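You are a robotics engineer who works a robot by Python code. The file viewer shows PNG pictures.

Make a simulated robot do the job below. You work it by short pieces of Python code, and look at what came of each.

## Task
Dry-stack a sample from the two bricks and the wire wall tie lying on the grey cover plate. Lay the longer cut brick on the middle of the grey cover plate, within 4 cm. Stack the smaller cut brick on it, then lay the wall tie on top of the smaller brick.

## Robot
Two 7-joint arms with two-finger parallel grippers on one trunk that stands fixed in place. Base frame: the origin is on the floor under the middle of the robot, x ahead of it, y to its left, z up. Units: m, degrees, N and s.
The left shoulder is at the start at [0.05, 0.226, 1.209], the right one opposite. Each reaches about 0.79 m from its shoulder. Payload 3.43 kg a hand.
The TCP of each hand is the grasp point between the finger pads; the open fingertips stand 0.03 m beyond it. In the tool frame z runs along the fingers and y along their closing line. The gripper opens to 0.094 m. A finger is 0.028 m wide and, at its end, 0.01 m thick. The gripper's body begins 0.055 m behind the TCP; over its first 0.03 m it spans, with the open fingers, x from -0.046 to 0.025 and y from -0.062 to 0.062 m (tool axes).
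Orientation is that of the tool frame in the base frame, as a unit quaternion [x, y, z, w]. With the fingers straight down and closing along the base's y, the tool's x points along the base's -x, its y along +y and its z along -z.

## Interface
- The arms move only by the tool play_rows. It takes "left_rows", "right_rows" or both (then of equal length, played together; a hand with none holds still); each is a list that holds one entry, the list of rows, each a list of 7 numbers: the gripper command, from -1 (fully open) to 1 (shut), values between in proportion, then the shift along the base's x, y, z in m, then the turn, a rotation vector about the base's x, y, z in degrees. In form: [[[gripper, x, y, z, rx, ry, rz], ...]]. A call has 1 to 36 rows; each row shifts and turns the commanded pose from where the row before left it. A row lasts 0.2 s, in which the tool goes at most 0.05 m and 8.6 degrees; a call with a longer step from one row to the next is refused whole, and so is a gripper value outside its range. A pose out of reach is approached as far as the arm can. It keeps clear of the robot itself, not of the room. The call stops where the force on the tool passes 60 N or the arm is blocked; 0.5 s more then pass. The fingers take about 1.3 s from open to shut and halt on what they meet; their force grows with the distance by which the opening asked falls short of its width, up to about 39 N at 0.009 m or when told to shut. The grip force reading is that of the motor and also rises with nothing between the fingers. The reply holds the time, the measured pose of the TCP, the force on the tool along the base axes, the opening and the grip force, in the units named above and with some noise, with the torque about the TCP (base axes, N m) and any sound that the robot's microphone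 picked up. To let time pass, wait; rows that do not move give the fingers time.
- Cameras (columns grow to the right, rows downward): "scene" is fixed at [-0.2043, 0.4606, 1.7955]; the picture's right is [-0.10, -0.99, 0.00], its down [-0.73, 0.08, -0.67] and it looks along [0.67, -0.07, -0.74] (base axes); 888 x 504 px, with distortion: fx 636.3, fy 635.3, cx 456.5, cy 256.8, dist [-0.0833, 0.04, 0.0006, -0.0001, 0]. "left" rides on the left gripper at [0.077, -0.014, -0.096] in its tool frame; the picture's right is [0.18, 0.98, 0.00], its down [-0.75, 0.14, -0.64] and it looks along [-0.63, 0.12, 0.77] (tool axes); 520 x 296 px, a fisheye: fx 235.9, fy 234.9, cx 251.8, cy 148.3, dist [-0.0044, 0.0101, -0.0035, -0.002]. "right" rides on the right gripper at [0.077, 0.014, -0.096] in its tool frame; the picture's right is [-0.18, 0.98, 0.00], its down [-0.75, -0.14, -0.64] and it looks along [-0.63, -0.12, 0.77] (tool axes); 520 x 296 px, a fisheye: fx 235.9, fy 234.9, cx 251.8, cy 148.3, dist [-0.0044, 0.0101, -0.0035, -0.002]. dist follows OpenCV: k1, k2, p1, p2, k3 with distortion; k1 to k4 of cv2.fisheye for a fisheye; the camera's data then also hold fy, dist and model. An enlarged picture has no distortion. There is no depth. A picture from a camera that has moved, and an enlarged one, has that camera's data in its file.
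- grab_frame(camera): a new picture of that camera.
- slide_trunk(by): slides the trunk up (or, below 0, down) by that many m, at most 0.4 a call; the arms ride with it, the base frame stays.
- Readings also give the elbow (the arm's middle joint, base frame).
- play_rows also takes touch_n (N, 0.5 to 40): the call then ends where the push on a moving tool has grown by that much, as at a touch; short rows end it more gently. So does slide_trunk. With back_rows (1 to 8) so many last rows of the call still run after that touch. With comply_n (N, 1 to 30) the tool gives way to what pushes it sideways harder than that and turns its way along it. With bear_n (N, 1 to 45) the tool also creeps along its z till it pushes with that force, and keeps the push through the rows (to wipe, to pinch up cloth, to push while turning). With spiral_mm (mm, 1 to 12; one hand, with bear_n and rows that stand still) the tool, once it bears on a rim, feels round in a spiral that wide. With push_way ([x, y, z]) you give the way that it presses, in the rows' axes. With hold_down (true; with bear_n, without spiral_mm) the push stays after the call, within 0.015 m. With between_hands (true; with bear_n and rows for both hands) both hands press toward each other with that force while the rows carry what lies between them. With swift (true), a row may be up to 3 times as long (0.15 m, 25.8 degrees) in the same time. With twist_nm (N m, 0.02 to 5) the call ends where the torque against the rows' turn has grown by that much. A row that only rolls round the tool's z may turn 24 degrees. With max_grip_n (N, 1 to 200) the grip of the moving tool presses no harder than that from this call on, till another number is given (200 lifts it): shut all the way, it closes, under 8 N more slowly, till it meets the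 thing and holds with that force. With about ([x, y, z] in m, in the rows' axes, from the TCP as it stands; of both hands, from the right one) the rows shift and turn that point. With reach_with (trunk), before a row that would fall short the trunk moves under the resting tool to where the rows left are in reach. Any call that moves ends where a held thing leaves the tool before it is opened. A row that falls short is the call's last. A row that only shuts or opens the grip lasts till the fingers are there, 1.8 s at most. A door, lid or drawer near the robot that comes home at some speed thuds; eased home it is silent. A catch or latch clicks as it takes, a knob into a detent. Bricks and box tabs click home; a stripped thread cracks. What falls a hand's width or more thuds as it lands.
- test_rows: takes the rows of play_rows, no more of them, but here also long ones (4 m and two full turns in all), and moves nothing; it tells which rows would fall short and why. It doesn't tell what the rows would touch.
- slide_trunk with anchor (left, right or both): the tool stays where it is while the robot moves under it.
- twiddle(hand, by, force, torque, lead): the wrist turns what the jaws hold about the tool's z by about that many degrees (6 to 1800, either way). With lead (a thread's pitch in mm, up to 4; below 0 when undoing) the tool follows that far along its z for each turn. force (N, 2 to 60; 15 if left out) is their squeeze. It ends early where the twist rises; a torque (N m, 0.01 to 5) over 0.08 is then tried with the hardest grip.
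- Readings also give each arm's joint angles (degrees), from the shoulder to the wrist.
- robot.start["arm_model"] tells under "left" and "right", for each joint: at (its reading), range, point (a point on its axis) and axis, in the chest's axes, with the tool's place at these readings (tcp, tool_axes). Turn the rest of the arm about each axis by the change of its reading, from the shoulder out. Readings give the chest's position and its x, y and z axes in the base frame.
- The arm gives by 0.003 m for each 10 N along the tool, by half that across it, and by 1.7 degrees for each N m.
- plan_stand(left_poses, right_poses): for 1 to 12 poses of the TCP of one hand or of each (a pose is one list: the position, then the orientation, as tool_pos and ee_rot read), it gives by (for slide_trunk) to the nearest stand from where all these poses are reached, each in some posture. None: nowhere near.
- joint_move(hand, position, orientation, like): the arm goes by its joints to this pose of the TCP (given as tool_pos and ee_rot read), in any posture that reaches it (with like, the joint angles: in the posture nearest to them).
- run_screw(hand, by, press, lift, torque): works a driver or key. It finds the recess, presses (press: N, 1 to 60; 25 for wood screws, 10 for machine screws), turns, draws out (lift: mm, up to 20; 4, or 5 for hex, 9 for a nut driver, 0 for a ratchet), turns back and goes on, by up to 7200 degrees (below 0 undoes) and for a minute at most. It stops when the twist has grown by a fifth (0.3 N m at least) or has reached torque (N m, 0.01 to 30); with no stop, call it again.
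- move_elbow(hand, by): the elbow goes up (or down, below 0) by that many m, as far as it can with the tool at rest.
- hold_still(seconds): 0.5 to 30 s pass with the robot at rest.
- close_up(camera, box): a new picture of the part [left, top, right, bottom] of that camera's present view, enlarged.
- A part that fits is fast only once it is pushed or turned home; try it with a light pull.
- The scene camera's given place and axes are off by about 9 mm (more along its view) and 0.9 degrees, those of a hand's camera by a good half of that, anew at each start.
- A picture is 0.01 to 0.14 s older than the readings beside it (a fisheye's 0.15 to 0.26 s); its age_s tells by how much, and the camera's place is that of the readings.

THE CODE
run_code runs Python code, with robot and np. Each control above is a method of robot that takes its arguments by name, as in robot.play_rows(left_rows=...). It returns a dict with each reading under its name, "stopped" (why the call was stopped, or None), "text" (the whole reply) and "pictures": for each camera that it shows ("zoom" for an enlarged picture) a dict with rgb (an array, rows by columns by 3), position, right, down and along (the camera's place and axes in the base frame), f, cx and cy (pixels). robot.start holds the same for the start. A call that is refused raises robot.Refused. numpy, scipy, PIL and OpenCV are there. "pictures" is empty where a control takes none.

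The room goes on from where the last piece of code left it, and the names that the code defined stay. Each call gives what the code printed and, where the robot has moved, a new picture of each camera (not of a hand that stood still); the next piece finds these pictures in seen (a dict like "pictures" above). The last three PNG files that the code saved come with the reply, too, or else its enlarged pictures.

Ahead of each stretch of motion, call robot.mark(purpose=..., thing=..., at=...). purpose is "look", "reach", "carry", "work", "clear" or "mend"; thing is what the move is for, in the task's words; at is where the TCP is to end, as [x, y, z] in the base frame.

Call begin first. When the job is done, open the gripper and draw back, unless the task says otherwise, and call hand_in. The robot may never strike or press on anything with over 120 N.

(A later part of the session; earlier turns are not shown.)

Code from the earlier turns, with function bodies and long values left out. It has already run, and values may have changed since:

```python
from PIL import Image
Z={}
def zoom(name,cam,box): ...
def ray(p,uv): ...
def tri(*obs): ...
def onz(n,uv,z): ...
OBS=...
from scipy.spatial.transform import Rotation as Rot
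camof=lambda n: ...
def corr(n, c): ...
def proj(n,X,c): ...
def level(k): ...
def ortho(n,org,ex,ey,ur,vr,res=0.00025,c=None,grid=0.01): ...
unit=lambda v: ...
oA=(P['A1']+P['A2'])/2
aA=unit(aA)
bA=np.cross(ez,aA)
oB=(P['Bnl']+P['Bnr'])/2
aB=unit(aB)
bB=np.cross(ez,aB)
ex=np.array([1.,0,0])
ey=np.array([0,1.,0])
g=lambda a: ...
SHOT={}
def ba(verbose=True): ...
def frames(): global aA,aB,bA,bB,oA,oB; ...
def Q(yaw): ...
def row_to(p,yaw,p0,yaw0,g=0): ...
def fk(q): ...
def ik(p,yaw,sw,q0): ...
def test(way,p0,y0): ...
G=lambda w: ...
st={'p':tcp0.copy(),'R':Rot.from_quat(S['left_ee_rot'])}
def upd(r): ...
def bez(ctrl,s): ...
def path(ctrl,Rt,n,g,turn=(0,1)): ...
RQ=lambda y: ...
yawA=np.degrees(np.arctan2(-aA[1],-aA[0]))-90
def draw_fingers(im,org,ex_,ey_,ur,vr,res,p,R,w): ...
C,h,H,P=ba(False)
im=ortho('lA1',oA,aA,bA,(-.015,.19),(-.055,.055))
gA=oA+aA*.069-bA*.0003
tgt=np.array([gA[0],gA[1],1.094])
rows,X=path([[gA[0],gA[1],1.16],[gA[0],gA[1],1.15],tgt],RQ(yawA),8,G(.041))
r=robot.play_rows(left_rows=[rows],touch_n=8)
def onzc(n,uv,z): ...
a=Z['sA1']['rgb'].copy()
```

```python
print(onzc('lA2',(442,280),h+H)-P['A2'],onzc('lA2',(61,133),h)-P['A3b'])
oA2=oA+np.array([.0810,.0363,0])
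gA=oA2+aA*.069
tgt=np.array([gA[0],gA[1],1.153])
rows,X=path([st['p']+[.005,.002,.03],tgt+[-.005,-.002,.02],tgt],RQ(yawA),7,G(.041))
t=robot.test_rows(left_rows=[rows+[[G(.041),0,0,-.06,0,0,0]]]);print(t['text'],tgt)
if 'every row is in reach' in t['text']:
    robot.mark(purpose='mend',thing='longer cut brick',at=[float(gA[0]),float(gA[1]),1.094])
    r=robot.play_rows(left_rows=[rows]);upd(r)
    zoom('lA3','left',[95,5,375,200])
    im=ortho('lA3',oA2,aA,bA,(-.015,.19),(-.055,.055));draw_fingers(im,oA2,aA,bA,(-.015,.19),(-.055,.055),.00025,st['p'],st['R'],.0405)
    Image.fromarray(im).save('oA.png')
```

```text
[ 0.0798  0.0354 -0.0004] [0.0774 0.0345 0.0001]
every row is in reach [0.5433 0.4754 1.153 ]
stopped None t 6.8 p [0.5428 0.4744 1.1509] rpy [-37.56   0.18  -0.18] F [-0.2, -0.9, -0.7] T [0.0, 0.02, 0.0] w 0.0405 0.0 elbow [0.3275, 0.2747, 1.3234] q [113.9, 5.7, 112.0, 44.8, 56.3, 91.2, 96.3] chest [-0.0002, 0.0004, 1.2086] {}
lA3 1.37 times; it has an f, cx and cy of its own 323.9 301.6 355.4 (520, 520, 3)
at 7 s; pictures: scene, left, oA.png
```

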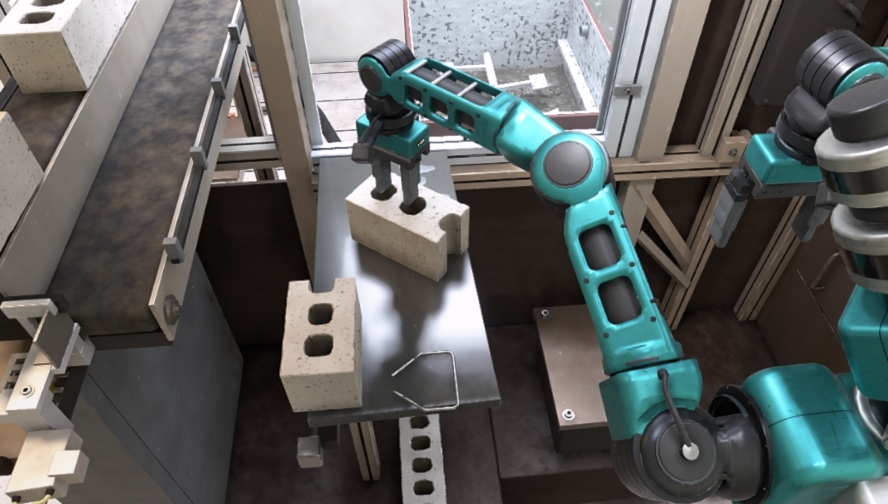

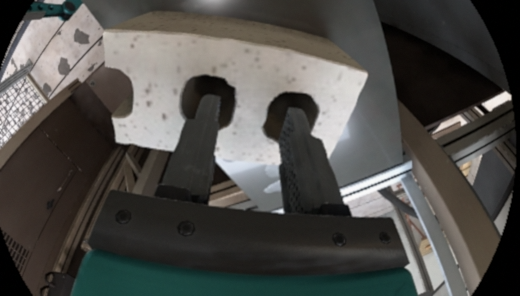

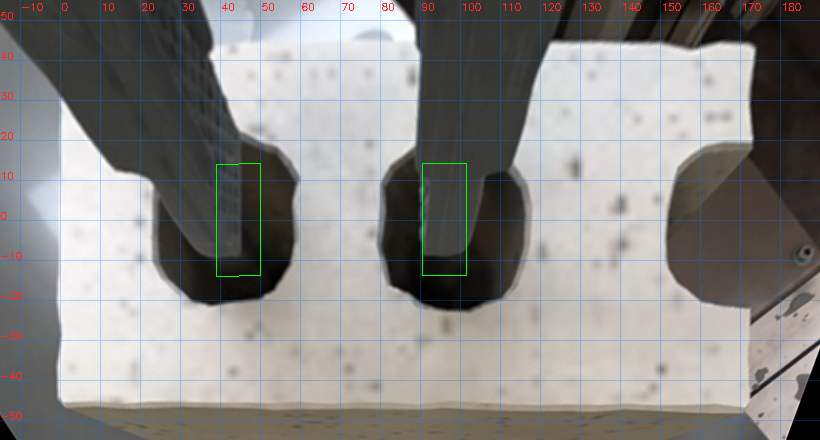

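```python
oA2=oA2-bA*.001
gA=oA2+aA*.069
tgt=np.array([gA[0],gA[1],1.095])
rows,X=path([[gA[0],gA[1],1.147],[gA[0],gA[1],1.14],tgt],None,6,G(.041))
robot.mark(purpose='reach',thing='longer cut brick',at=tgt.tolist())
r=robot.play_rows(left_rows=[rows],touch_n=8);upd(r)
zoom('sA1','scene',[330,130,500,290])
```

```text
stopped None t 9.5 p [0.546  0.4754 1.095 ] rpy [-37.56   0.04  -0.11] F [0.2, -0.5, 0.2] T [0.0, -0.02, 0.0] w 0.0405 0.0 elbow [0.3363, 0.2687, 1.2996] q [109.3, 4.6, 113.7, 49.2, 59.0, 85.0, 94.1] chest [-0.0002, 0.0004, 1.2086] {}
sA1 3.13 times; it has an f, cx and cy of its own 1992.1 574.9 400.1 (505, 888, 3)
at 9 s; pictures: scene, left, 061_zoom.png
```

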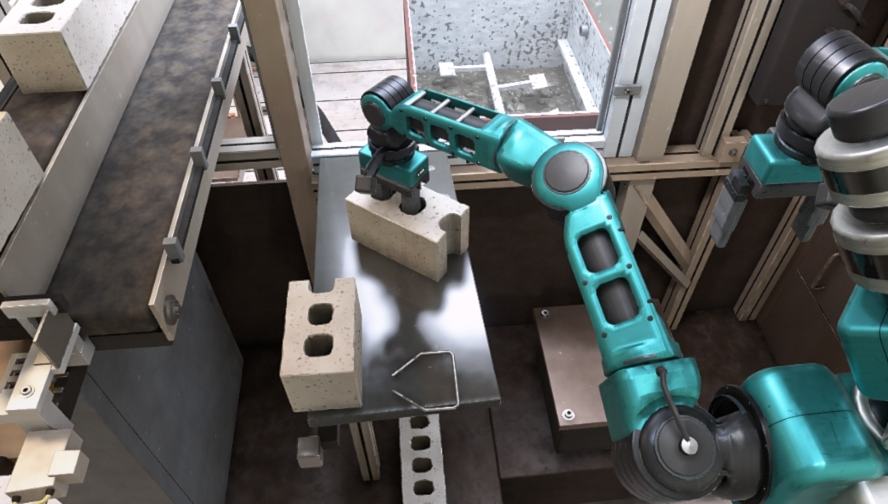

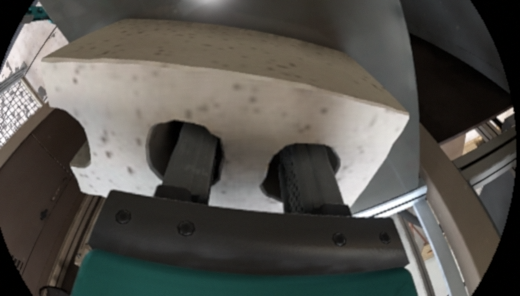

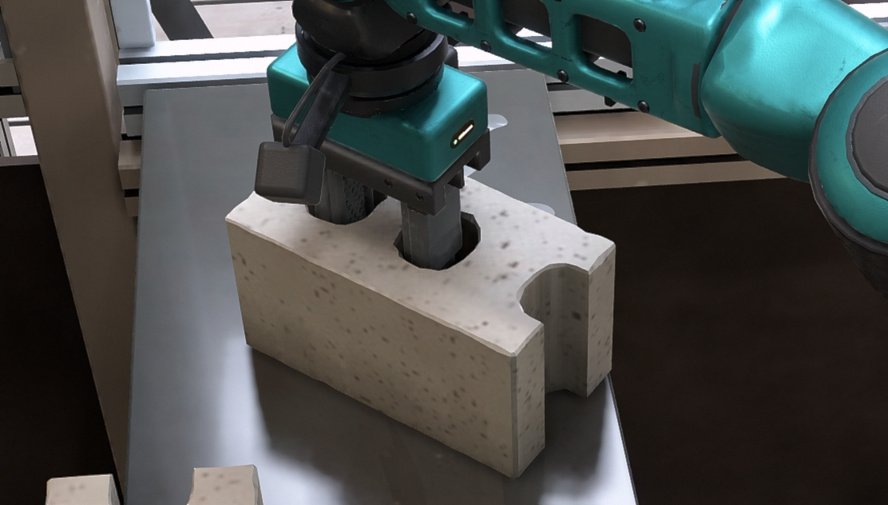

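```python
r=robot.play_rows(left_rows=[[[1,0,0,0,0,0,0]]]);upd(r)
pc=np.array([.497,.491,h])
gpA=st['p'].copy();gRA=st['R']
if .015<r['left_grip_width']<.04:
    robot.mark(purpose='carry',thing='longer cut brick',at=[.514,.491,1.095])
    rows,X=path([st['p']+[0,0,.026]],None,4,1)
    r=robot.play_rows(left_rows=[rows]);upd(r)
zoom('sA1','scene',[330,130,500,290])
```

```text
stopped None t 10.2 p [0.5431 0.473  1.0945] rpy [-37.81   0.18  -0.18] F [-6.1, -6.3, -0.2] T [0.09, -0.05, -0.1] w 0.0297 39.0 elbow [0.3362, 0.2667, 1.3025] q [109.5, 4.1, 113.7, 50.1, 59.0, 84.8, 93.6] chest [-0.0005, 0.0001, 1.2088] {}
stopped None t 11.8 p [0.548  0.4789 1.1188] rpy [-37.45   0.33   0.11] F [0.7, 0.6, -24.4] T [0.25, -0.28, 0.0] w 0.0297 39.6 elbow [0.3343, 0.268, 1.3089] q [111.1, 5.3, 112.5, 46.6, 57.9, 88.0, 95.4] chest [0.0015, 0.0026, 1.2091] {}
sA1 3.13 times; it has an f, cx and cy of its own 1992.1 574.9 400.1 (505, 888, 3)
at 12 s; pictures: scene, left, 065_zoom.png
```

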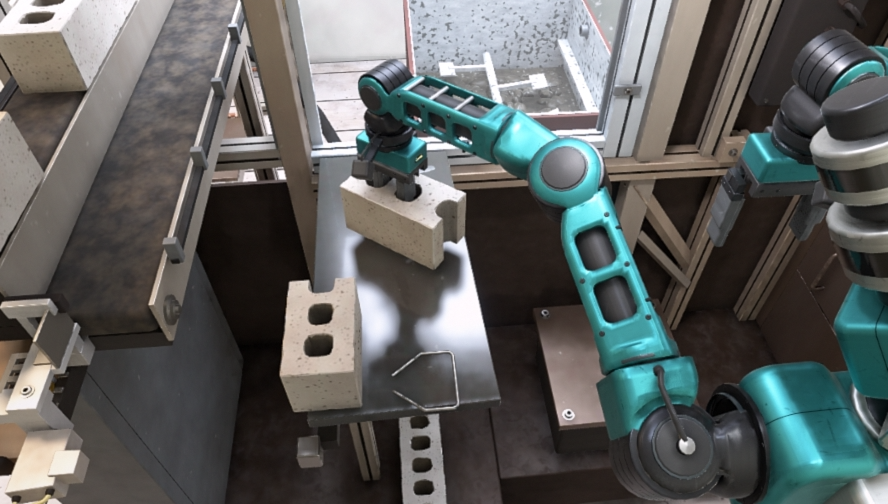

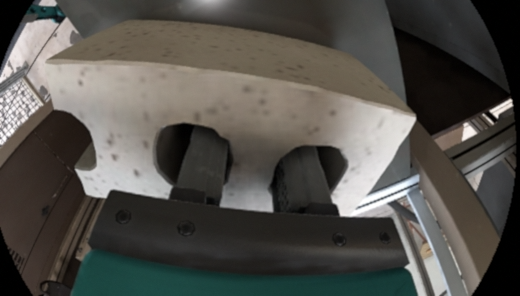

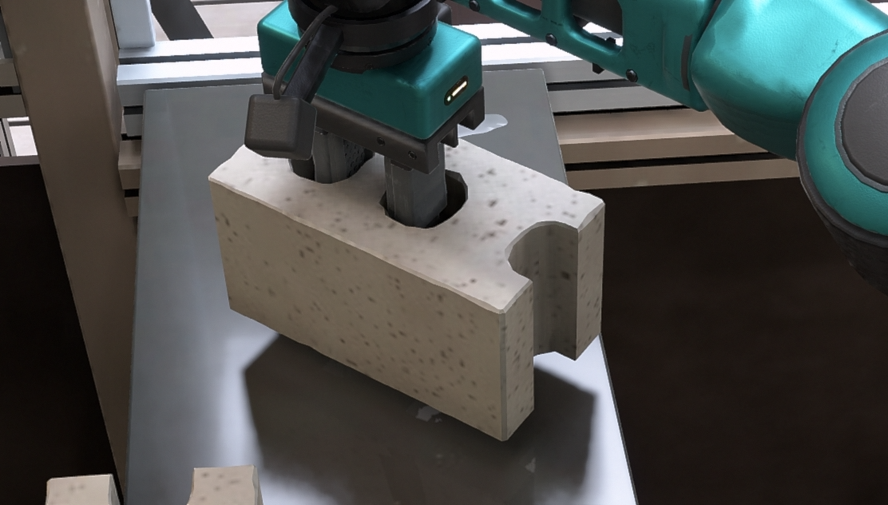

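```python
tgt=np.array([.514,.4913,1.103])
rows,X=path([[.52,.49,1.124],[.514,.4913,1.12],tgt],Rot.from_euler('z',-52,degrees=True)*st['R'],11,1,turn=(0,.9))
print(np.abs(np.array(rows)[:,4:]).max())
t=robot.test_rows(left_rows=[rows]);print(t['text'])
if 'every row is in reach' in t['text']:
    r=robot.play_rows(left_rows=[rows]);upd(r)
    if r['stopped'] is None and r['left_wrist_force'][2]<-20:
        r=robot.play_rows(left_rows=[[[1,0,0,-.002,0,0,0]]*9],touch_n=16);upd(r)
zoom('sA1','scene',[310,140,480,330])
```

```text
7.786878065421076
every row is in reach
stopped None t 14.5 p [0.5119 0.4879 1.1033] rpy [-89.19   0.65  -0.17] F [-0.6, -0.3, -23.3] T [-0.06, -0.37, 0.01] w 0.0297 38.6 elbow [0.3245, 0.2673, 1.3374] q [116.9, 4.2, 120.1, 59.9, 50.0, 79.7, 37.9] chest [0.0014, 0.0027, 1.2092] {}
stopped stopped in row 9 (left hand): the force on the tool changed by as much as was asked; the commanded pose now lies on the row's line, as far along as the tool got t 17.0 p [0.5116 0.4889 1.0947] rpy [-89.68   0.41   0.08] F [-2.1, -0.1, -18.4] T [0.11, -0.59, 0.02] w 0.0297 38.3 elbow [0.326, 0.263, 1.3338] q [116.2, 3.9, 120.2, 60.7, 50.5, 78.4, 37.1] chest [0.0021, 0.001, 1.2097] {}
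sA1 2.63 times; it has an f, cx and cy of its own 1676.4 607.2 310.5 (505, 888, 3)
at 17 s; pictures: scene, left, 070_zoom.png
```

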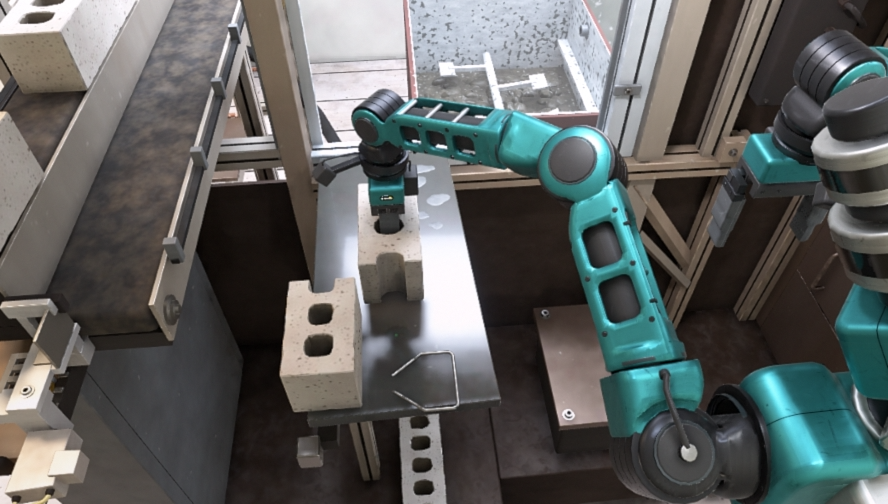

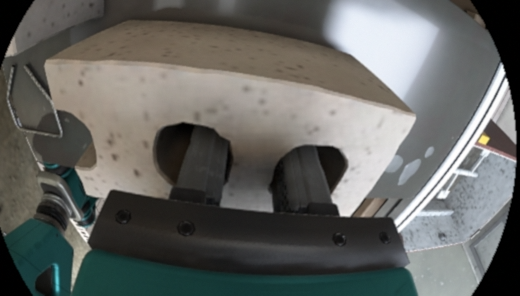

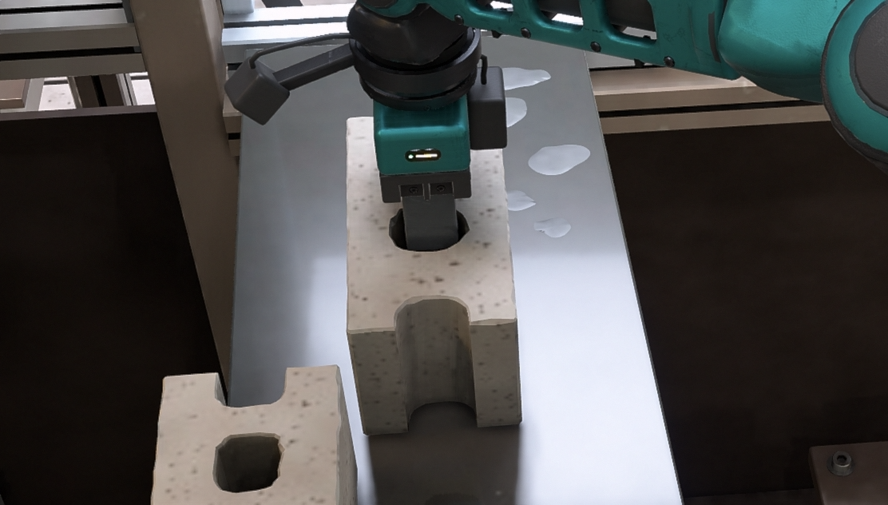

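```python
r=robot.play_rows(left_rows=[[[1,0,0,-.0015,0,0,0],[G(.041),0,0,0,0,0,0]]]);upd(r)
if abs(r['left_wrist_force'][2])<4 and r['left_grip_width']>.038:
    robot.mark(purpose='clear',thing='longer cut brick',at=[float(st['p'][0]),float(st['p'][1]),1.155])
    rows,X=path([[st['p'][0],st['p'][1],1.155]],None,5,G(.041))
    r=robot.play_rows(left_rows=[rows]);upd(r)
    if r['stopped'] is None and abs(r['left_wrist_force'][2])<4:
        gB=oB+aB*.0925
        yawB=np.degrees(np.arctan2(aB[1],aB[0]))-90
        tgt=np.array([gB[0],gB[1],1.156])
        rows,X=path([st['p']+[-.02,.01,.03],tgt+[.01,-.005,.035],tgt],RQ(yawB),9,-1)
        t=robot.test_rows(left_rows=[rows]);print(t['text'])
        if 'every row is in reach' in t['text']:
            robot.mark(purpose='reach',thing='smaller cut brick',at=[float(gB[0]),float(gB[1]),1.12])
            r=robot.play_rows(left_rows=[rows]);upd(r)
            zoom('lB1','left',[85,5,365,200]);zoom('sB1','scene',[260,170,470,420])
            im=ortho('lB1',oB,aB,bB,(-.015,.19),(-.055,.055));draw_fingers(im,oB,aB,bB,(-.015,.19),(-.055,.055),.00025,st['p'],st['R'],.094)
            Image.fromarray(im).save('oB.png');Image.fromarray(Z['sB1']['rgb']).save('sB1.png');Image.fromarray(Z['lB1']['rgb']).resize((1040,1040),Image.BICUBIC).save('lB1.png')
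```

```text
stopped None t 18.0 p [0.509  0.4874 1.0952] rpy [-89.76   0.32   0.16] F [0.6, -0.3, -0.7] T [0.01, 0.01, -0.01] w 0.0407 0.0 elbow [0.3279, 0.2603, 1.3313] q [116.1, 3.6, 120.3, 61.3, 50.8, 78.0, 36.7] chest [0.0001, 0.0005, 1.2092] {}
stopped None t 19.5 p [0.5086 0.4868 1.1535] rpy [-89.76   0.32   0.16] F [-0.3, -1.6, 0.5] T [-0.01, -0.04, -0.02] w 0.0407 0.1 elbow [0.3148, 0.2643, 1.3532] q [120.2, 4.1, 117.0, 56.6, 48.7, 85.6, 38.6] chest [0.0003, 0.0006, 1.2092] {}
every row is in reach
stopped None t 21.7 p [0.3298 0.587  1.1564] rpy [-89.35  -0.16   0.  ] F [0.3, 0.2, -0.5] T [-0.01, 0.0, 0.0] w 0.0939 0.1 elbow [0.2666, 0.3046, 1.4077] q [133.6, 11.5, 107.6, 82.5, 42.4, 75.0, 10.3] chest [0.0003, 0.0006, 1.2089] {}
lB1 1.35 times; it has an f, cx and cy of its own 319.2 326.2 357.2 (520, 520, 3)
sB1 1.99 times; it has an f, cx and cy of its own 1268.2 628.7 174.9 (505, 888, 3)
at 22 s; pictures: scene, left, oB.png, sB1.png, lB1.png
```

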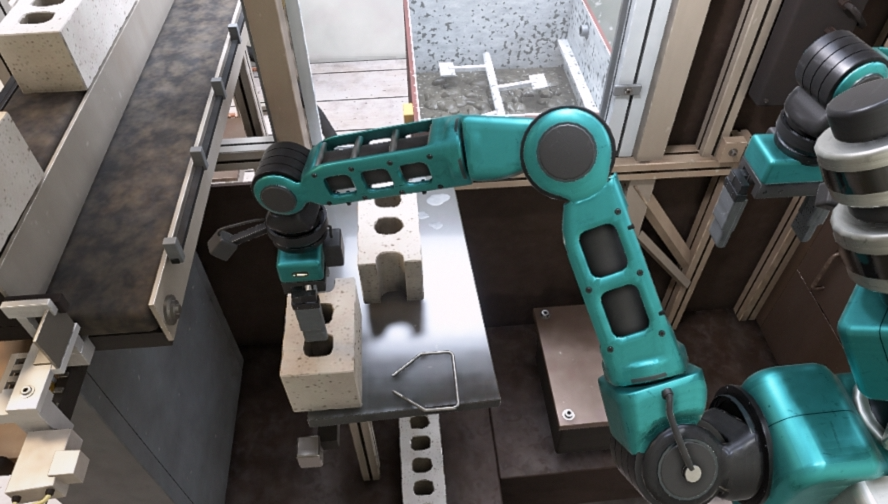

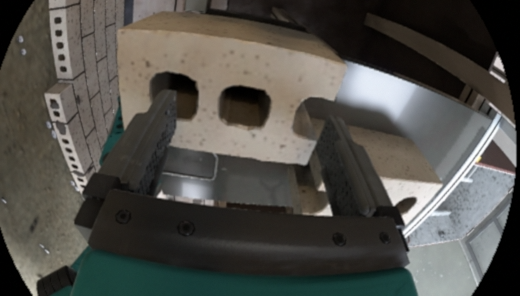

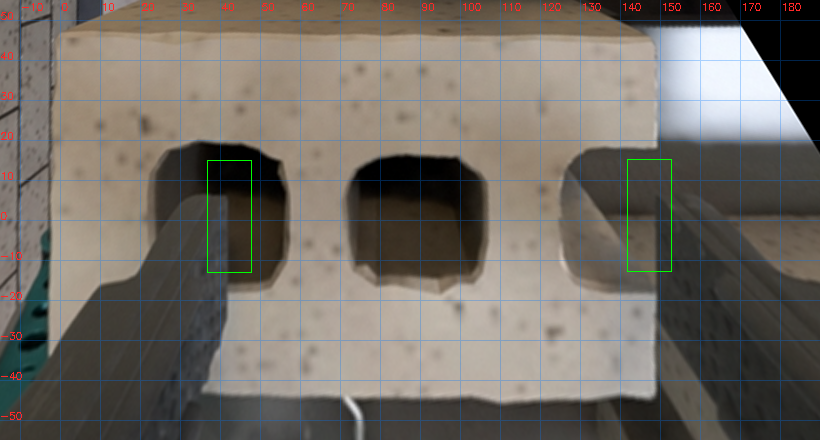

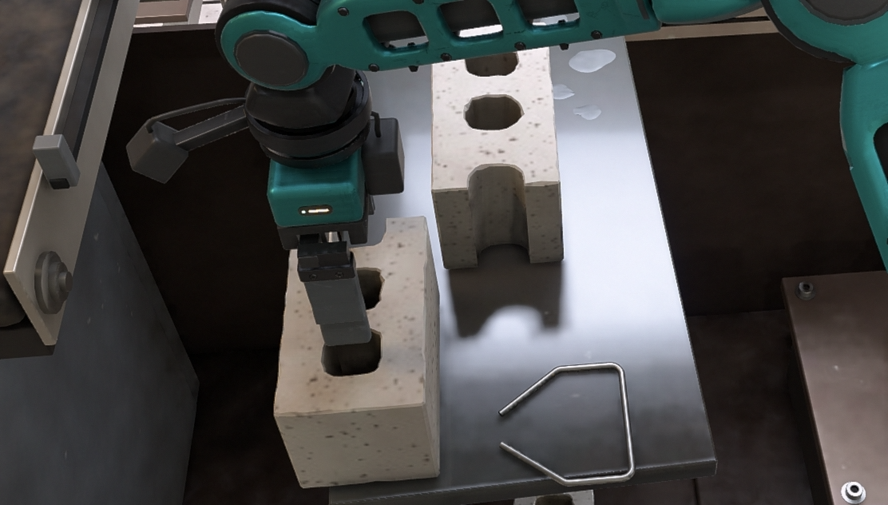

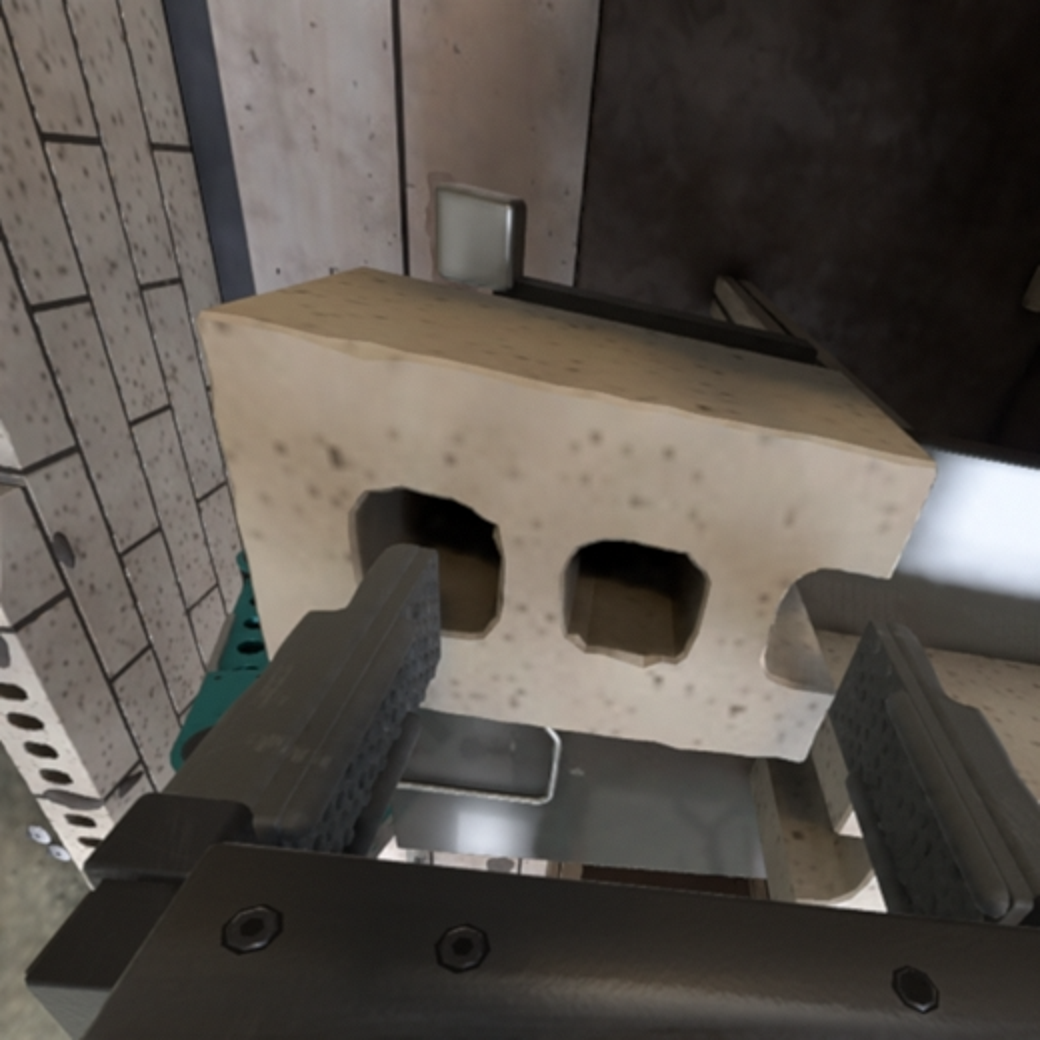

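```python
for k,uv in {'Bnl':(199,313),'Bfl':(936,466),'Bfr':(804,763)}.items():
    OBS[k].append(('lB1',((uv[0]-.5)/2,(uv[1]-.5)/2)))
SHOT['lB1']=2
C,h,H,P=ba(False);frames()
for k in ['T0','T1','T2','T3','T4','T5']:print(k,P[k])
im=ortho('lB1',oB,aB,bB,(.01,.16),(-.03,.03),res=.00015,grid=.005);draw_fingers(im,oB,aB,bB,(.01,.16),(-.03,.03),.00015,st['p'],st['R'],.094)
Image.fromarray(im).save('oB.png')
print((st['p']-oB)@aB,(st['p']-oB)@bB, Z['lB1']['position'],st['p']+st['R'].apply([.077,-.014,-.096]))
zoom('sA4','scene',[335,180,455,315])
im=ortho('sA4',[0,0,h+H],ex,ey,(.39,.6),(.43,.55),res=.00025);Image.fromarray(im).save('oA.png')
```

```text
cost 36.31695514023767 122 h 1.019907303289169 0.0012287348510081465 H 0.0911048080238519 f [-0.0001  0.0009  0.    ] shots [[-0.0001  0.      0.0001  0.0001 -0.0001 -0.    ]
 [ 0.     -0.0002 -0.0002  0.0002  0.      0.0001]
 [ 0.0003  0.0002  0.     -0.0002  0.0003  0.0001]]
s [0.0004 0.0001 0.0097] [-0.1991 -0.0116 -0.6609]
l [-0.0002 -0.0033 -0.002 ] [0.4296 0.0277 0.2655]
r [-0.0039  0.0018 -0.0029] [ 0.0201 -0.0871 -0.3929]
[0.5036 0.4943 1.1111] -127.62777759221436 0.17242287687035485 [0.2337 0.5856 1.1109] 0.45754305071587503 0.15137778769692345
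plate centre [0.496  0.4919 1.0197]
T0 [0.2769 0.498  1.0225]
T1 [0.3091 0.456  1.0229]
T2 [0.3081 0.4131 1.0222]
T3 [0.2217 0.4125 1.0214]
T4 [0.2199 0.4559 1.0221]
T5 [0.2529 0.4979 1.0217]
0.09607275161681163 0.0006088181030055217 [0.3137 0.6621 1.2522] [0.3147 0.6638 1.2524]
sA4 3.72 times; it has an f, cx and cy of its own 2365.8 673.5 287.1 (505, 888, 3)
at 22 s; pictures: oB.png, oA.png
```

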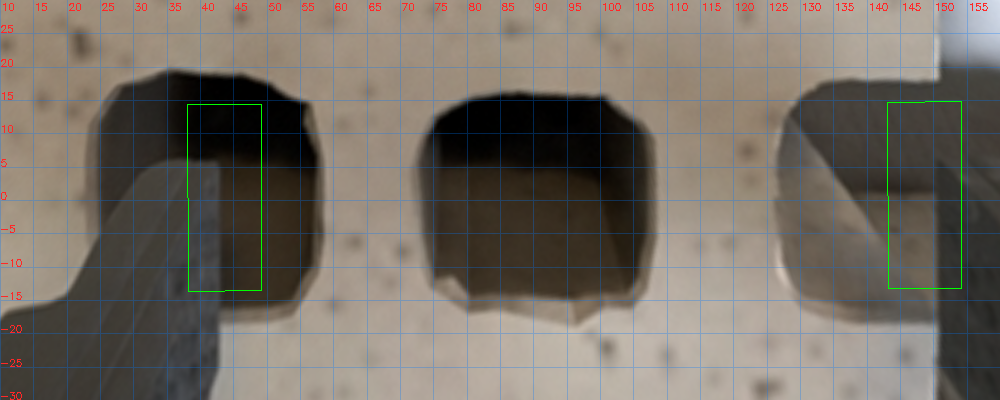

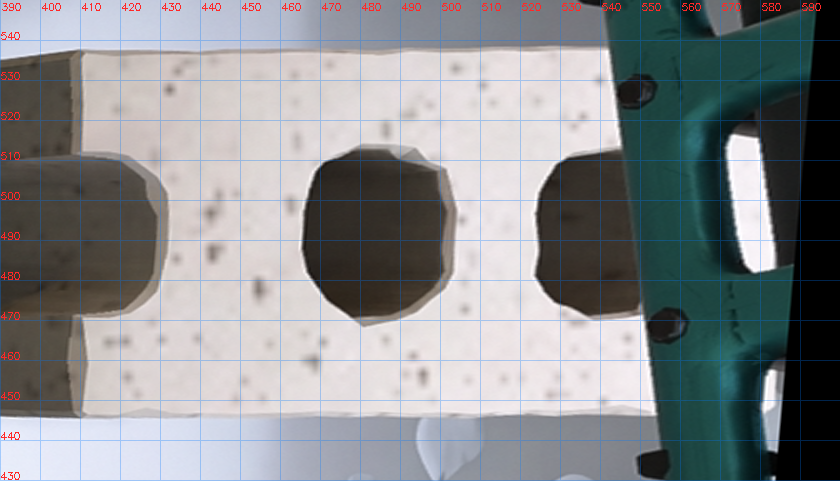

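```python
for uv in [(437,549),(871,620),(441,655),(828,712)]:
    x=onzc('lB1',(uv[0]/2,uv[1]/2),Z['lB1']['position'][2]-.096-.03);print((x-oB)@aB,(x-oB)@bB)
for i in range(3):
    q=robot.grab_frame(camera='left');print(q['pictures']['left']['position'],q['text'])
```

```text
0.046873726879434356 0.01385046840420045
0.14338634306173278 0.014063064646968371
0.04707997468765666 -0.013313887476371527
0.1434090672137081 -0.013486031358419404
[0.3137 0.6621 1.2522] taken
[0.3137 0.6621 1.2522] taken
[0.3137 0.6621 1.2522] taken
at 22 s; pictures: none, as the robot has not moved
```

```python
d=-aB*.003
tgt=st['p']+d;tgt[2]=1.1205
rows,X=path([st['p']+d+[0,0,-.004],st['p']+d+[0,0,-.01],tgt],None,5,-1)
r=robot.play_rows(left_rows=[rows],touch_n=6);upd(r)
zoom('lB2','left',[85,5,385,200]);zoom('sB2','scene',[260,250,400,420])
```

```text
stopped None t 23.6 p [0.3272 0.5866 1.1207] rpy [-89.35  -0.16   0.  ] F [0.3, 0.1, 0.0] T [-0.04, -0.01, 0.0] w 0.0939 0.0 elbow [0.2693, 0.3105, 1.3988] q [132.1, 12.8, 110.8, 85.9, 43.4, 69.3, 9.1] chest [0.0003, 0.0006, 1.2094] {}
lB2 1.25 times; it has an f, cx and cy of its own 294.3 300.7 349.6 (520, 520, 3)
sB2 2.93 times; it has an f, cx and cy of its own 1864.2 818.1 20.0 (505, 888, 3)
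at 24 s; pictures: scene, left, 084_zoom.png, 085_zoom.png
```

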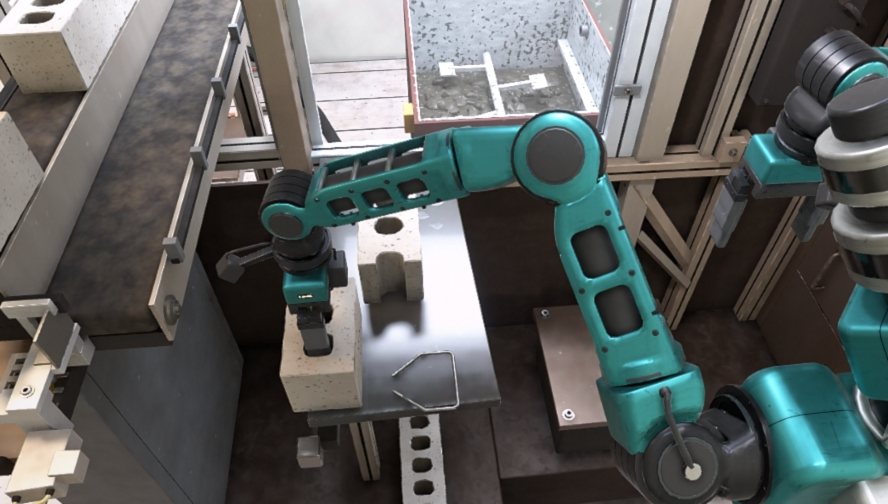

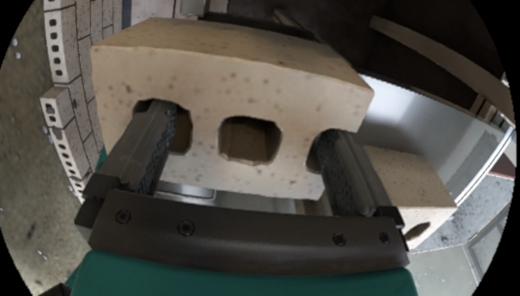

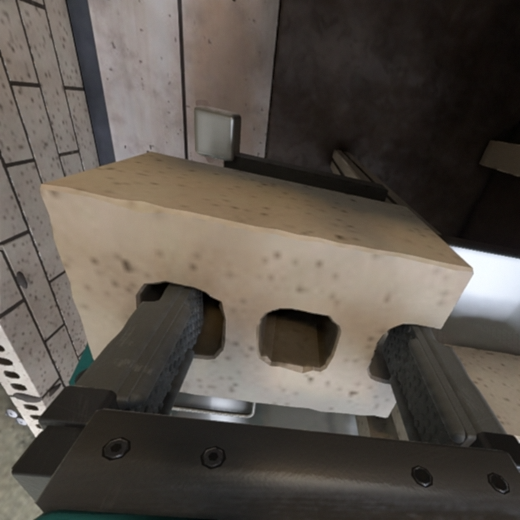

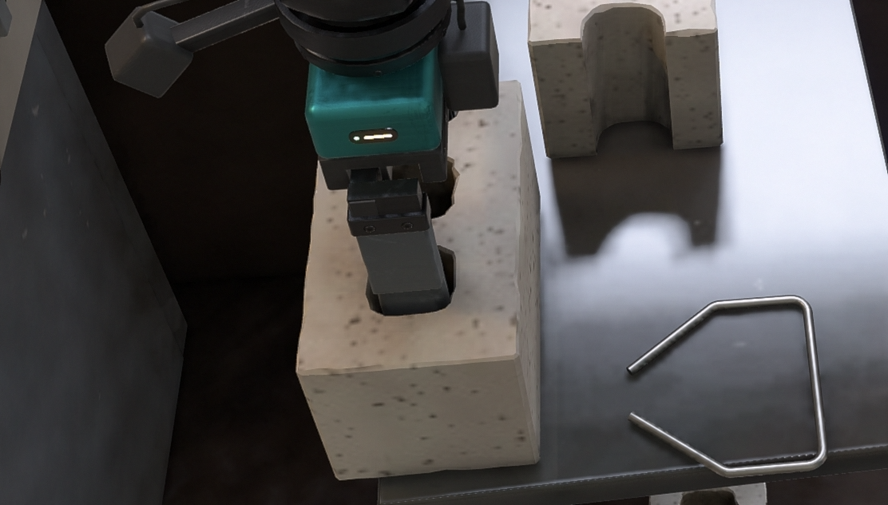

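```python
r=robot.play_rows(left_rows=[[[1,0,0,0,0,0,0]]]);upd(r)
gpB=st['p'].copy()
if .065<r['left_grip_width']<.085:
    robot.mark(purpose='carry',thing='smaller cut brick',at=[.512,.492,1.212])
    rows,X=path([st['p']+[0,0,.022]],None,3,1)
    r=robot.play_rows(left_rows=[rows]);upd(r)
zoom('lB3','left',[85,5,385,200]);zoom('sB3','scene',[260,250,400,420])
```

```text
stopped None t 25.3 p [0.3269 0.5865 1.1201] rpy [-89.35  -0.08  -0.08] F [-0.3, -1.0, 0.8] T [0.0, -0.01, 0.0] w 0.0728 38.4 elbow [0.2693, 0.3105, 1.3988] q [132.0, 12.8, 110.9, 85.8, 43.5, 69.3, 9.0] chest [0.0004, 0.0007, 1.2094] {}
stopped None t 26.4 p [0.3282 0.5896 1.1425] rpy [-89.19  -0.81  -0.16] F [-1.2, 0.3, -22.1] T [0.06, -0.42, -0.03] w 0.0727 38.3 elbow [0.2644, 0.3079, 1.4103] q [133.8, 12.2, 108.9, 84.1, 42.7, 72.4, 9.6] chest [0.0005, 0.0016, 1.2091] {}
lB3 1.25 times; it has an f, cx and cy of its own 294.3 300.7 349.6 (520, 520, 3)
sB3 2.93 times; it has an f, cx and cy of its own 1864.2 818.1 20.0 (505, 888, 3)
at 26 s; pictures: scene, left, 089_zoom.png, 090_zoom.png
```

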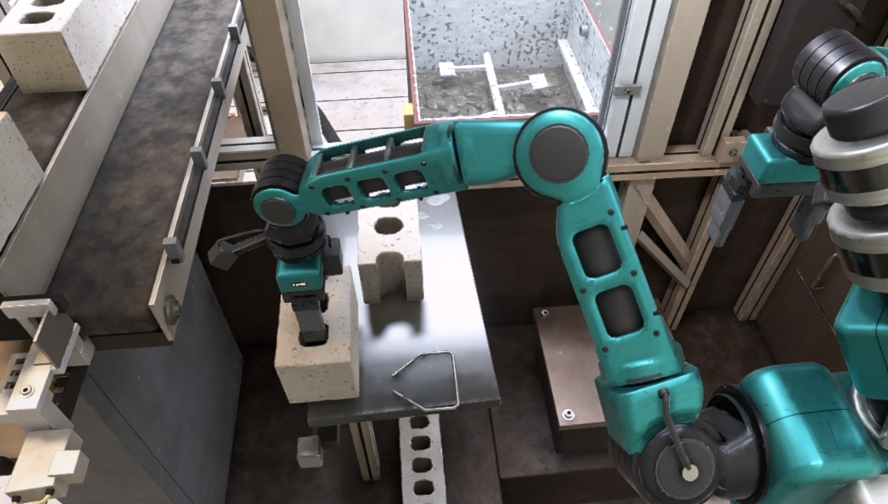

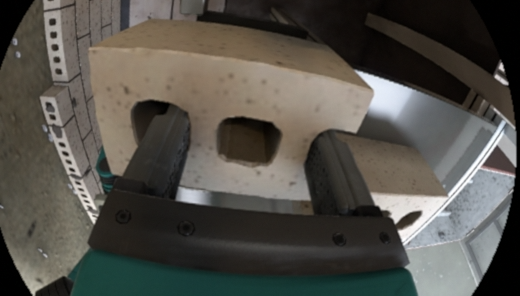

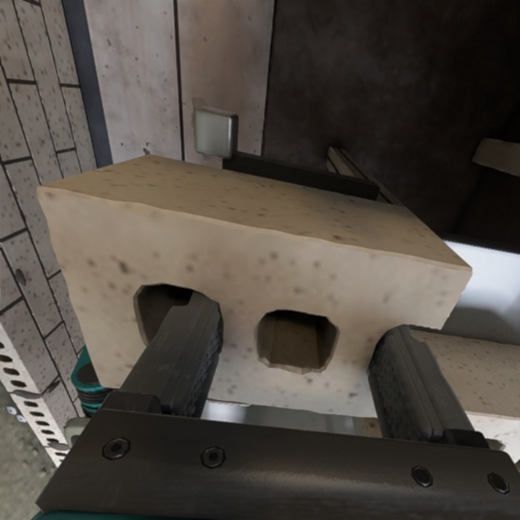

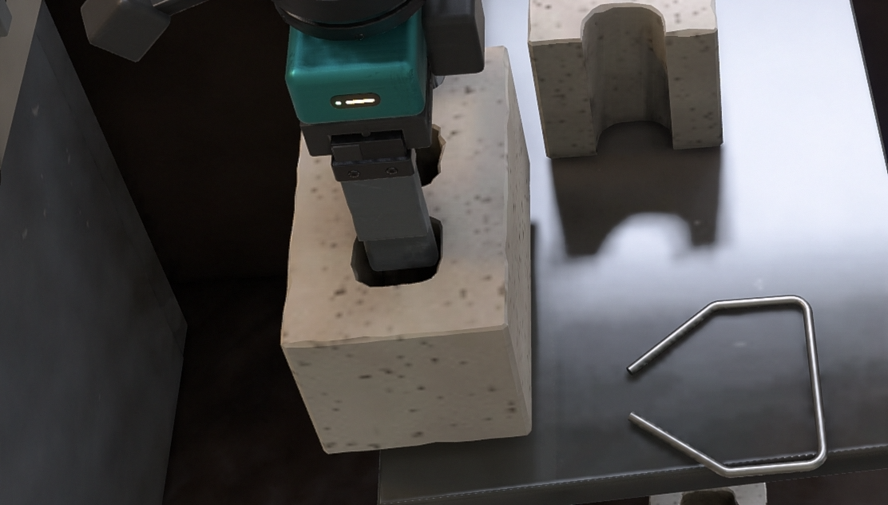

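```python
tgt=np.array([.513,.493,1.2225])
rows,X=path([[.328,.59,1.25],[.325,.59,1.262],[.37,.57,1.245],[.51,.494,1.255],tgt],RQ(-89.3),15,1)
for x in X:
    gapx=.409-(x[0]+.059);gapy=x[1]-.046-.538;gapz=x[2]-.1005-1.111
    print(x,round(max(gapx,gapy,gapz),4))
t=robot.test_rows(left_rows=[rows]);print(t['text'])
ok=min(max(.409-(x[0]+.059),x[1]-.046-.538,x[2]-.1005-1.111) for x in X)>.01
if ok and 'every row is in reach' in t['text']:
    r=robot.play_rows(left_rows=[rows]);upd(r)
    zoom('lB4','left',[85,5,385,200]);zoom('sB4','scene',[330,120,460,320])
```

```text
[0.3282 0.5896 1.1425] 0.0218
[0.3282 0.5896 1.1463] 0.0218
[0.3282 0.5896 1.1572] 0.0218
[0.3282 0.5897 1.1739] 0.0218
[0.3286 0.5894 1.1955] 0.0214
[0.3316 0.5878 1.2205] 0.0184
[0.3464 0.5801 1.242 ] 0.0305
[0.372  0.567  1.2485] 0.037
[0.3987 0.5531 1.2492] 0.0377
[0.425  0.5394 1.248 ] 0.0365
[0.4497 0.5264 1.2457] 0.0342
[0.4719 0.5146 1.2425] 0.031
[0.4906 0.5047 1.2384] 0.0269
[0.5046 0.4974 1.2329] 0.0214
[0.5119 0.4935 1.2261] 0.0146
[0.513  0.493  1.2225] 0.011
every row is in reach
stopped None t 30.8 p [0.5103 0.4898 1.2219] rpy [-89.43   0.81   0.16] F [-0.3, -0.7, -21.0] T [0.03, -0.48, 0.01] w 0.0727 38.3 elbow [0.3052, 0.2854, 1.3695] q [123.2, 7.3, 113.1, 45.0, 47.6, 96.5, 42.8] chest [0.0018, 0.001, 1.2116] {}
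lB4 1.25 times; it has an f, cx and cy of its own 294.3 300.7 349.6 (520, 520, 3)
sB4 2.50 times; it has an f, cx and cy of its own 1593.0 599.0 345.5 (505, 888, 3)
at 31 s; pictures: scene, left, 094_zoom.png, 095_zoom.png
```

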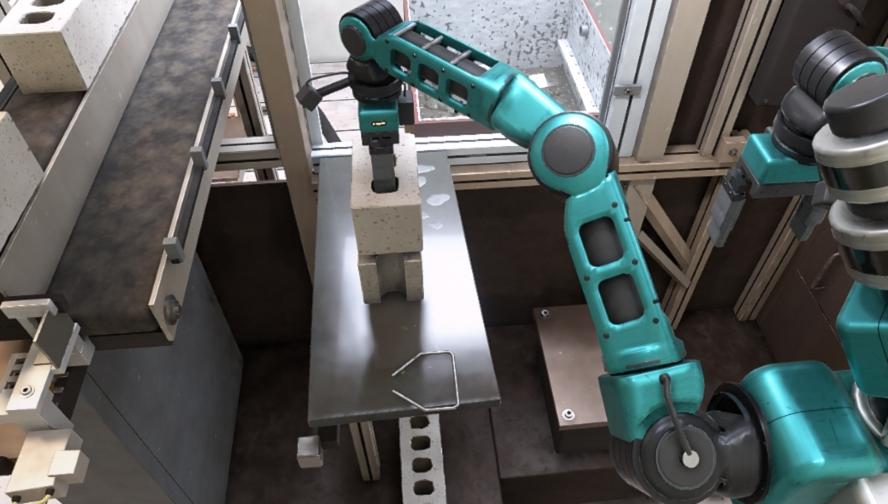

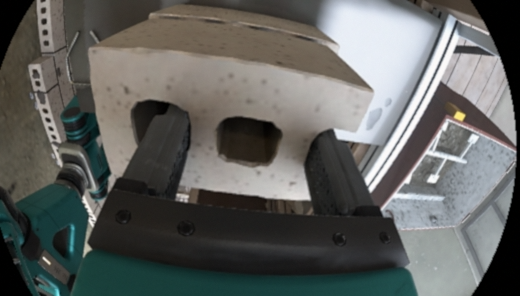

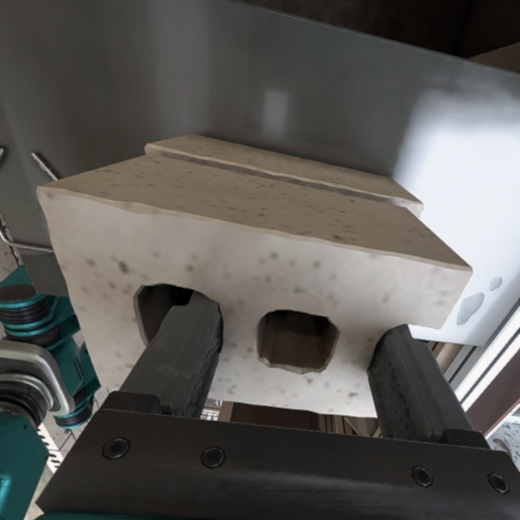

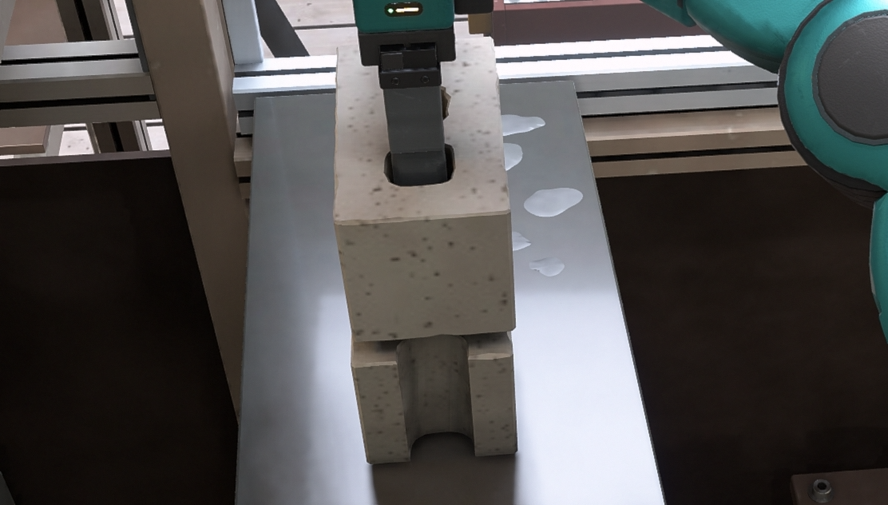

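```python
print('B top near',onzc('sB4',(333,222),1.2135),onzc('sB4',(511,211),1.2135),'B bottom',onzc('sB4',(353,342),1.1225),onzc('sB4',(515,330),1.1225),'A top',onzc('sB4',(352,364),1.111),onzc('sB4',(513,353),1.111))
print('left: B bot',onzc('lB4',(150,154),1.1225),onzc('lB4',(406,209),1.1205),'A top',onzc('lB4',(145,146),1.110),onzc('lB4',(424,203),1.110))
rows=[[1,.0005,.0008,-.003,0,-.3,0],[1,.0005,.0007,-.003,0,-.3,0]]+[[1,0,0,-.0015,0,0,0]]*11
r=robot.play_rows(left_rows=[rows],touch_n=16);upd(r)
zoom('lB5','left',[85,5,385,200]);zoom('sB5','scene',[330,120,460,320])
```

```text
B top near [0.4185 0.5357 1.2135] [0.4188 0.4426 1.2135] B bottom [0.4164 0.535  1.1225] [0.4176 0.4435 1.1225] A top [0.4102 0.5367 1.111 ] [0.4104 0.4454 1.111 ]
left: B bot [0.4157 0.5352 1.1225] [0.5671 0.5353 1.1205] A top [0.4082 0.5364 1.11  ] [0.5807 0.539  1.11  ]
stopped stopped in row 11 (left hand): the force on the tool changed by as much as was asked; the commanded pose now lies on the row's line, as far along as the tool got t 33.6 p [0.5128 0.4902 1.2124] rpy [-89.51   0.24   0.24] F [-0.6, -0.4, -17.8] T [0.1, -0.55, 0.0] w 0.0727 38.2 elbow [0.3067, 0.2801, 1.3653] q [122.6, 6.7, 113.2, 47.2, 48.5, 94.2, 41.7] chest [0.0014, 0.0005, 1.2114] {}
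lB5 1.25 times; it has an f, cx and cy of its own 294.3 300.7 349.6 (520, 520, 3)
sB5 2.50 times; it has an f, cx and cy of its own 1593.0 599.0 345.5 (505, 888, 3)
at 34 s; pictures: scene, left, 098_zoom.png, 099_zoom.png
```

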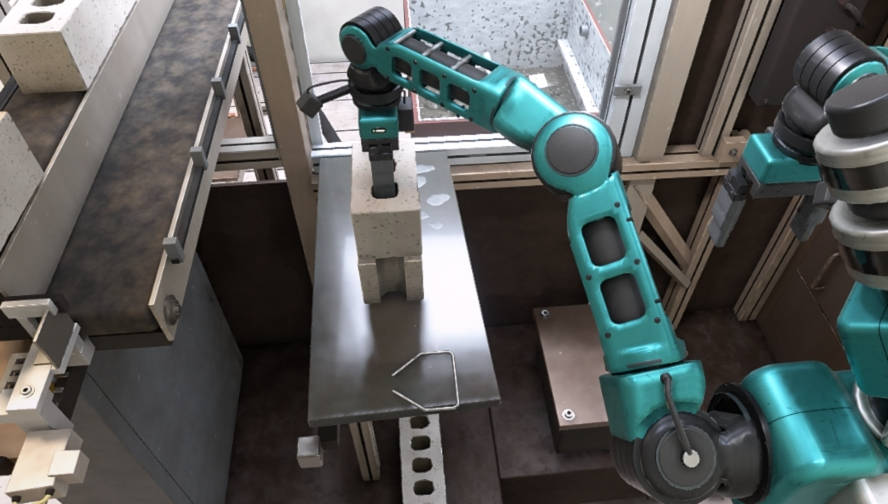

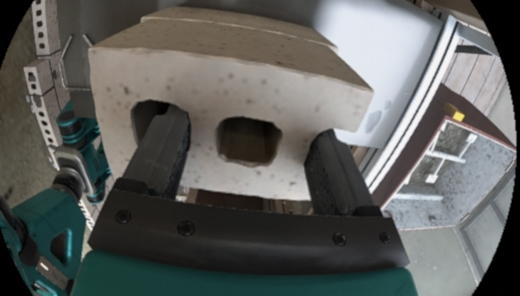

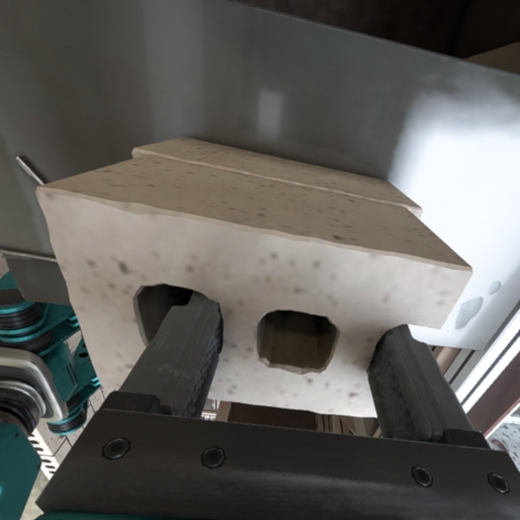

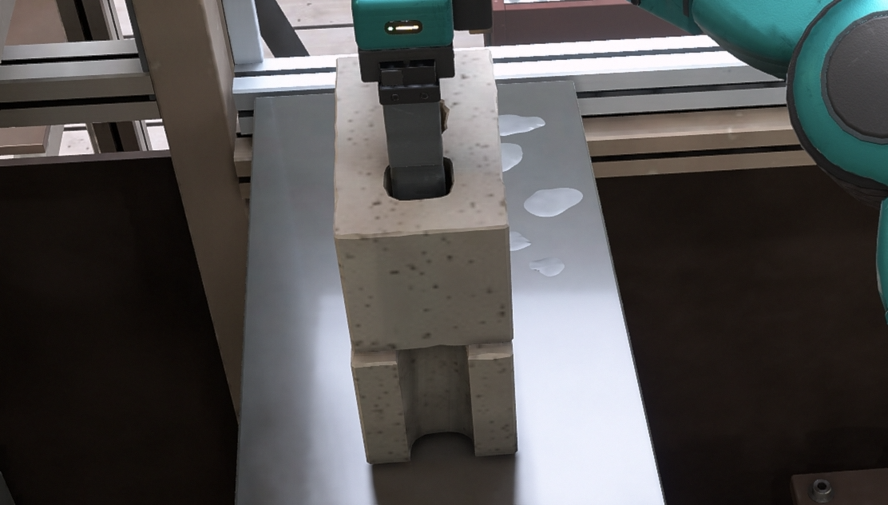

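```python
r=robot.play_rows(left_rows=[[[1,0,0,-.0015,0,0,0],[G(.088),0,0,0,0,0,0]]]);upd(r)
if abs(r['left_wrist_force'][2])<4 and r['left_grip_width']>.084:
    robot.mark(purpose='clear',thing='smaller cut brick',at=[float(st['p'][0]),float(st['p'][1]),1.247])
    rows,X=path([[st['p'][0],st['p'][1],1.247]],None,3,G(.088))
    r=robot.play_rows(left_rows=[rows]);upd(r)
    if r['stopped'] is None and abs(r['left_wrist_force'][2])<4 and st['p'][2]>1.24:
        tgt=np.array([.2205,.438,1.072])
        rows,X=path([[.46,.48,1.285],[.30,.45,1.28],[.2205,.438,1.2],tgt],RQ(-88),14,G(.024))
        print(X)
        t=robot.test_rows(left_rows=[rows+[[G(.024),0,0,-.025,0,0,0]]]);print(t['text'])
        if 'every row is in reach' in t['text']:
            robot.mark(purpose='reach',thing='wire wall tie',at=[.2205,.438,1.05])
            r=robot.play_rows(left_rows=[rows]);upd(r)
            zoom('lT1','left',[190,10,400,170]);zoom('sT1','scene',[370,305,520,435])
```

```text
stopped None t 35.3 p [0.512  0.4921 1.2087] rpy [-89.6    0.24   0.08] F [-0.4, 0.0, 0.2] T [0.03, -0.03, 0.04] w 0.0882 0.1 elbow [0.3074, 0.281, 1.3616] q [122.1, 7.1, 113.3, 46.8, 48.7, 94.2, 41.9] chest [0.0001, 0.0003, 1.2129] {}
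stopped None t 36.3 p [0.512  0.4905 1.248 ] rpy [-89.6    0.16   0.16] F [0.1, 0.2, 0.4] T [-0.01, 0.0, -0.02] w 0.0882 0.0 elbow [0.3019, 0.295, 1.368] q [123.7, 9.9, 111.9, 38.2, 48.3, 100.4, 45.0] chest [0.0, 0.0001, 1.2129] {}
[[0.512  0.4905 1.248 ]
 [0.507  0.4895 1.2512]
 [0.492  0.4865 1.258 ]
 [0.4674 0.4818 1.2643]
 [0.4351 0.4757 1.2674]
 [0.3974 0.4687 1.2653]
 [0.3569 0.4614 1.2568]
 [0.3169 0.4542 1.2406]
 [0.281  0.448  1.2164]
 [0.253  0.4433 1.1855]
 [0.2348 0.4403 1.1519]
 [0.2253 0.4387 1.1203]
 [0.2215 0.4382 1.0948]
 [0.2206 0.438  1.078 ]
 [0.2205 0.438  1.072 ]]
every row is in reach
stopped None t 39.5 p [0.2198 0.4398 1.0722] rpy [-88.06   0.25   0.24] F [-0.6, 1.2, 0.2] T [0.04, -0.03, 0.03] w 0.0242 0.0 elbow [0.2449, 0.2075, 1.4446] q [141.2, -6.5, 113.9, 132.5, 53.1, 49.2, -8.5] chest [0.0, 0.0002, 1.2133] {}
lT1 1.91 times; it has an f, cx and cy of its own 450.4 137.5 414.8 (520, 520, 3)
sT1 3.84 times; it has an f, cx and cy of its own 2441.4 488.3 -185.4 (505, 888, 3)
at 39 s; pictures: scene, left, 105_zoom.png, 106_zoom.png
```

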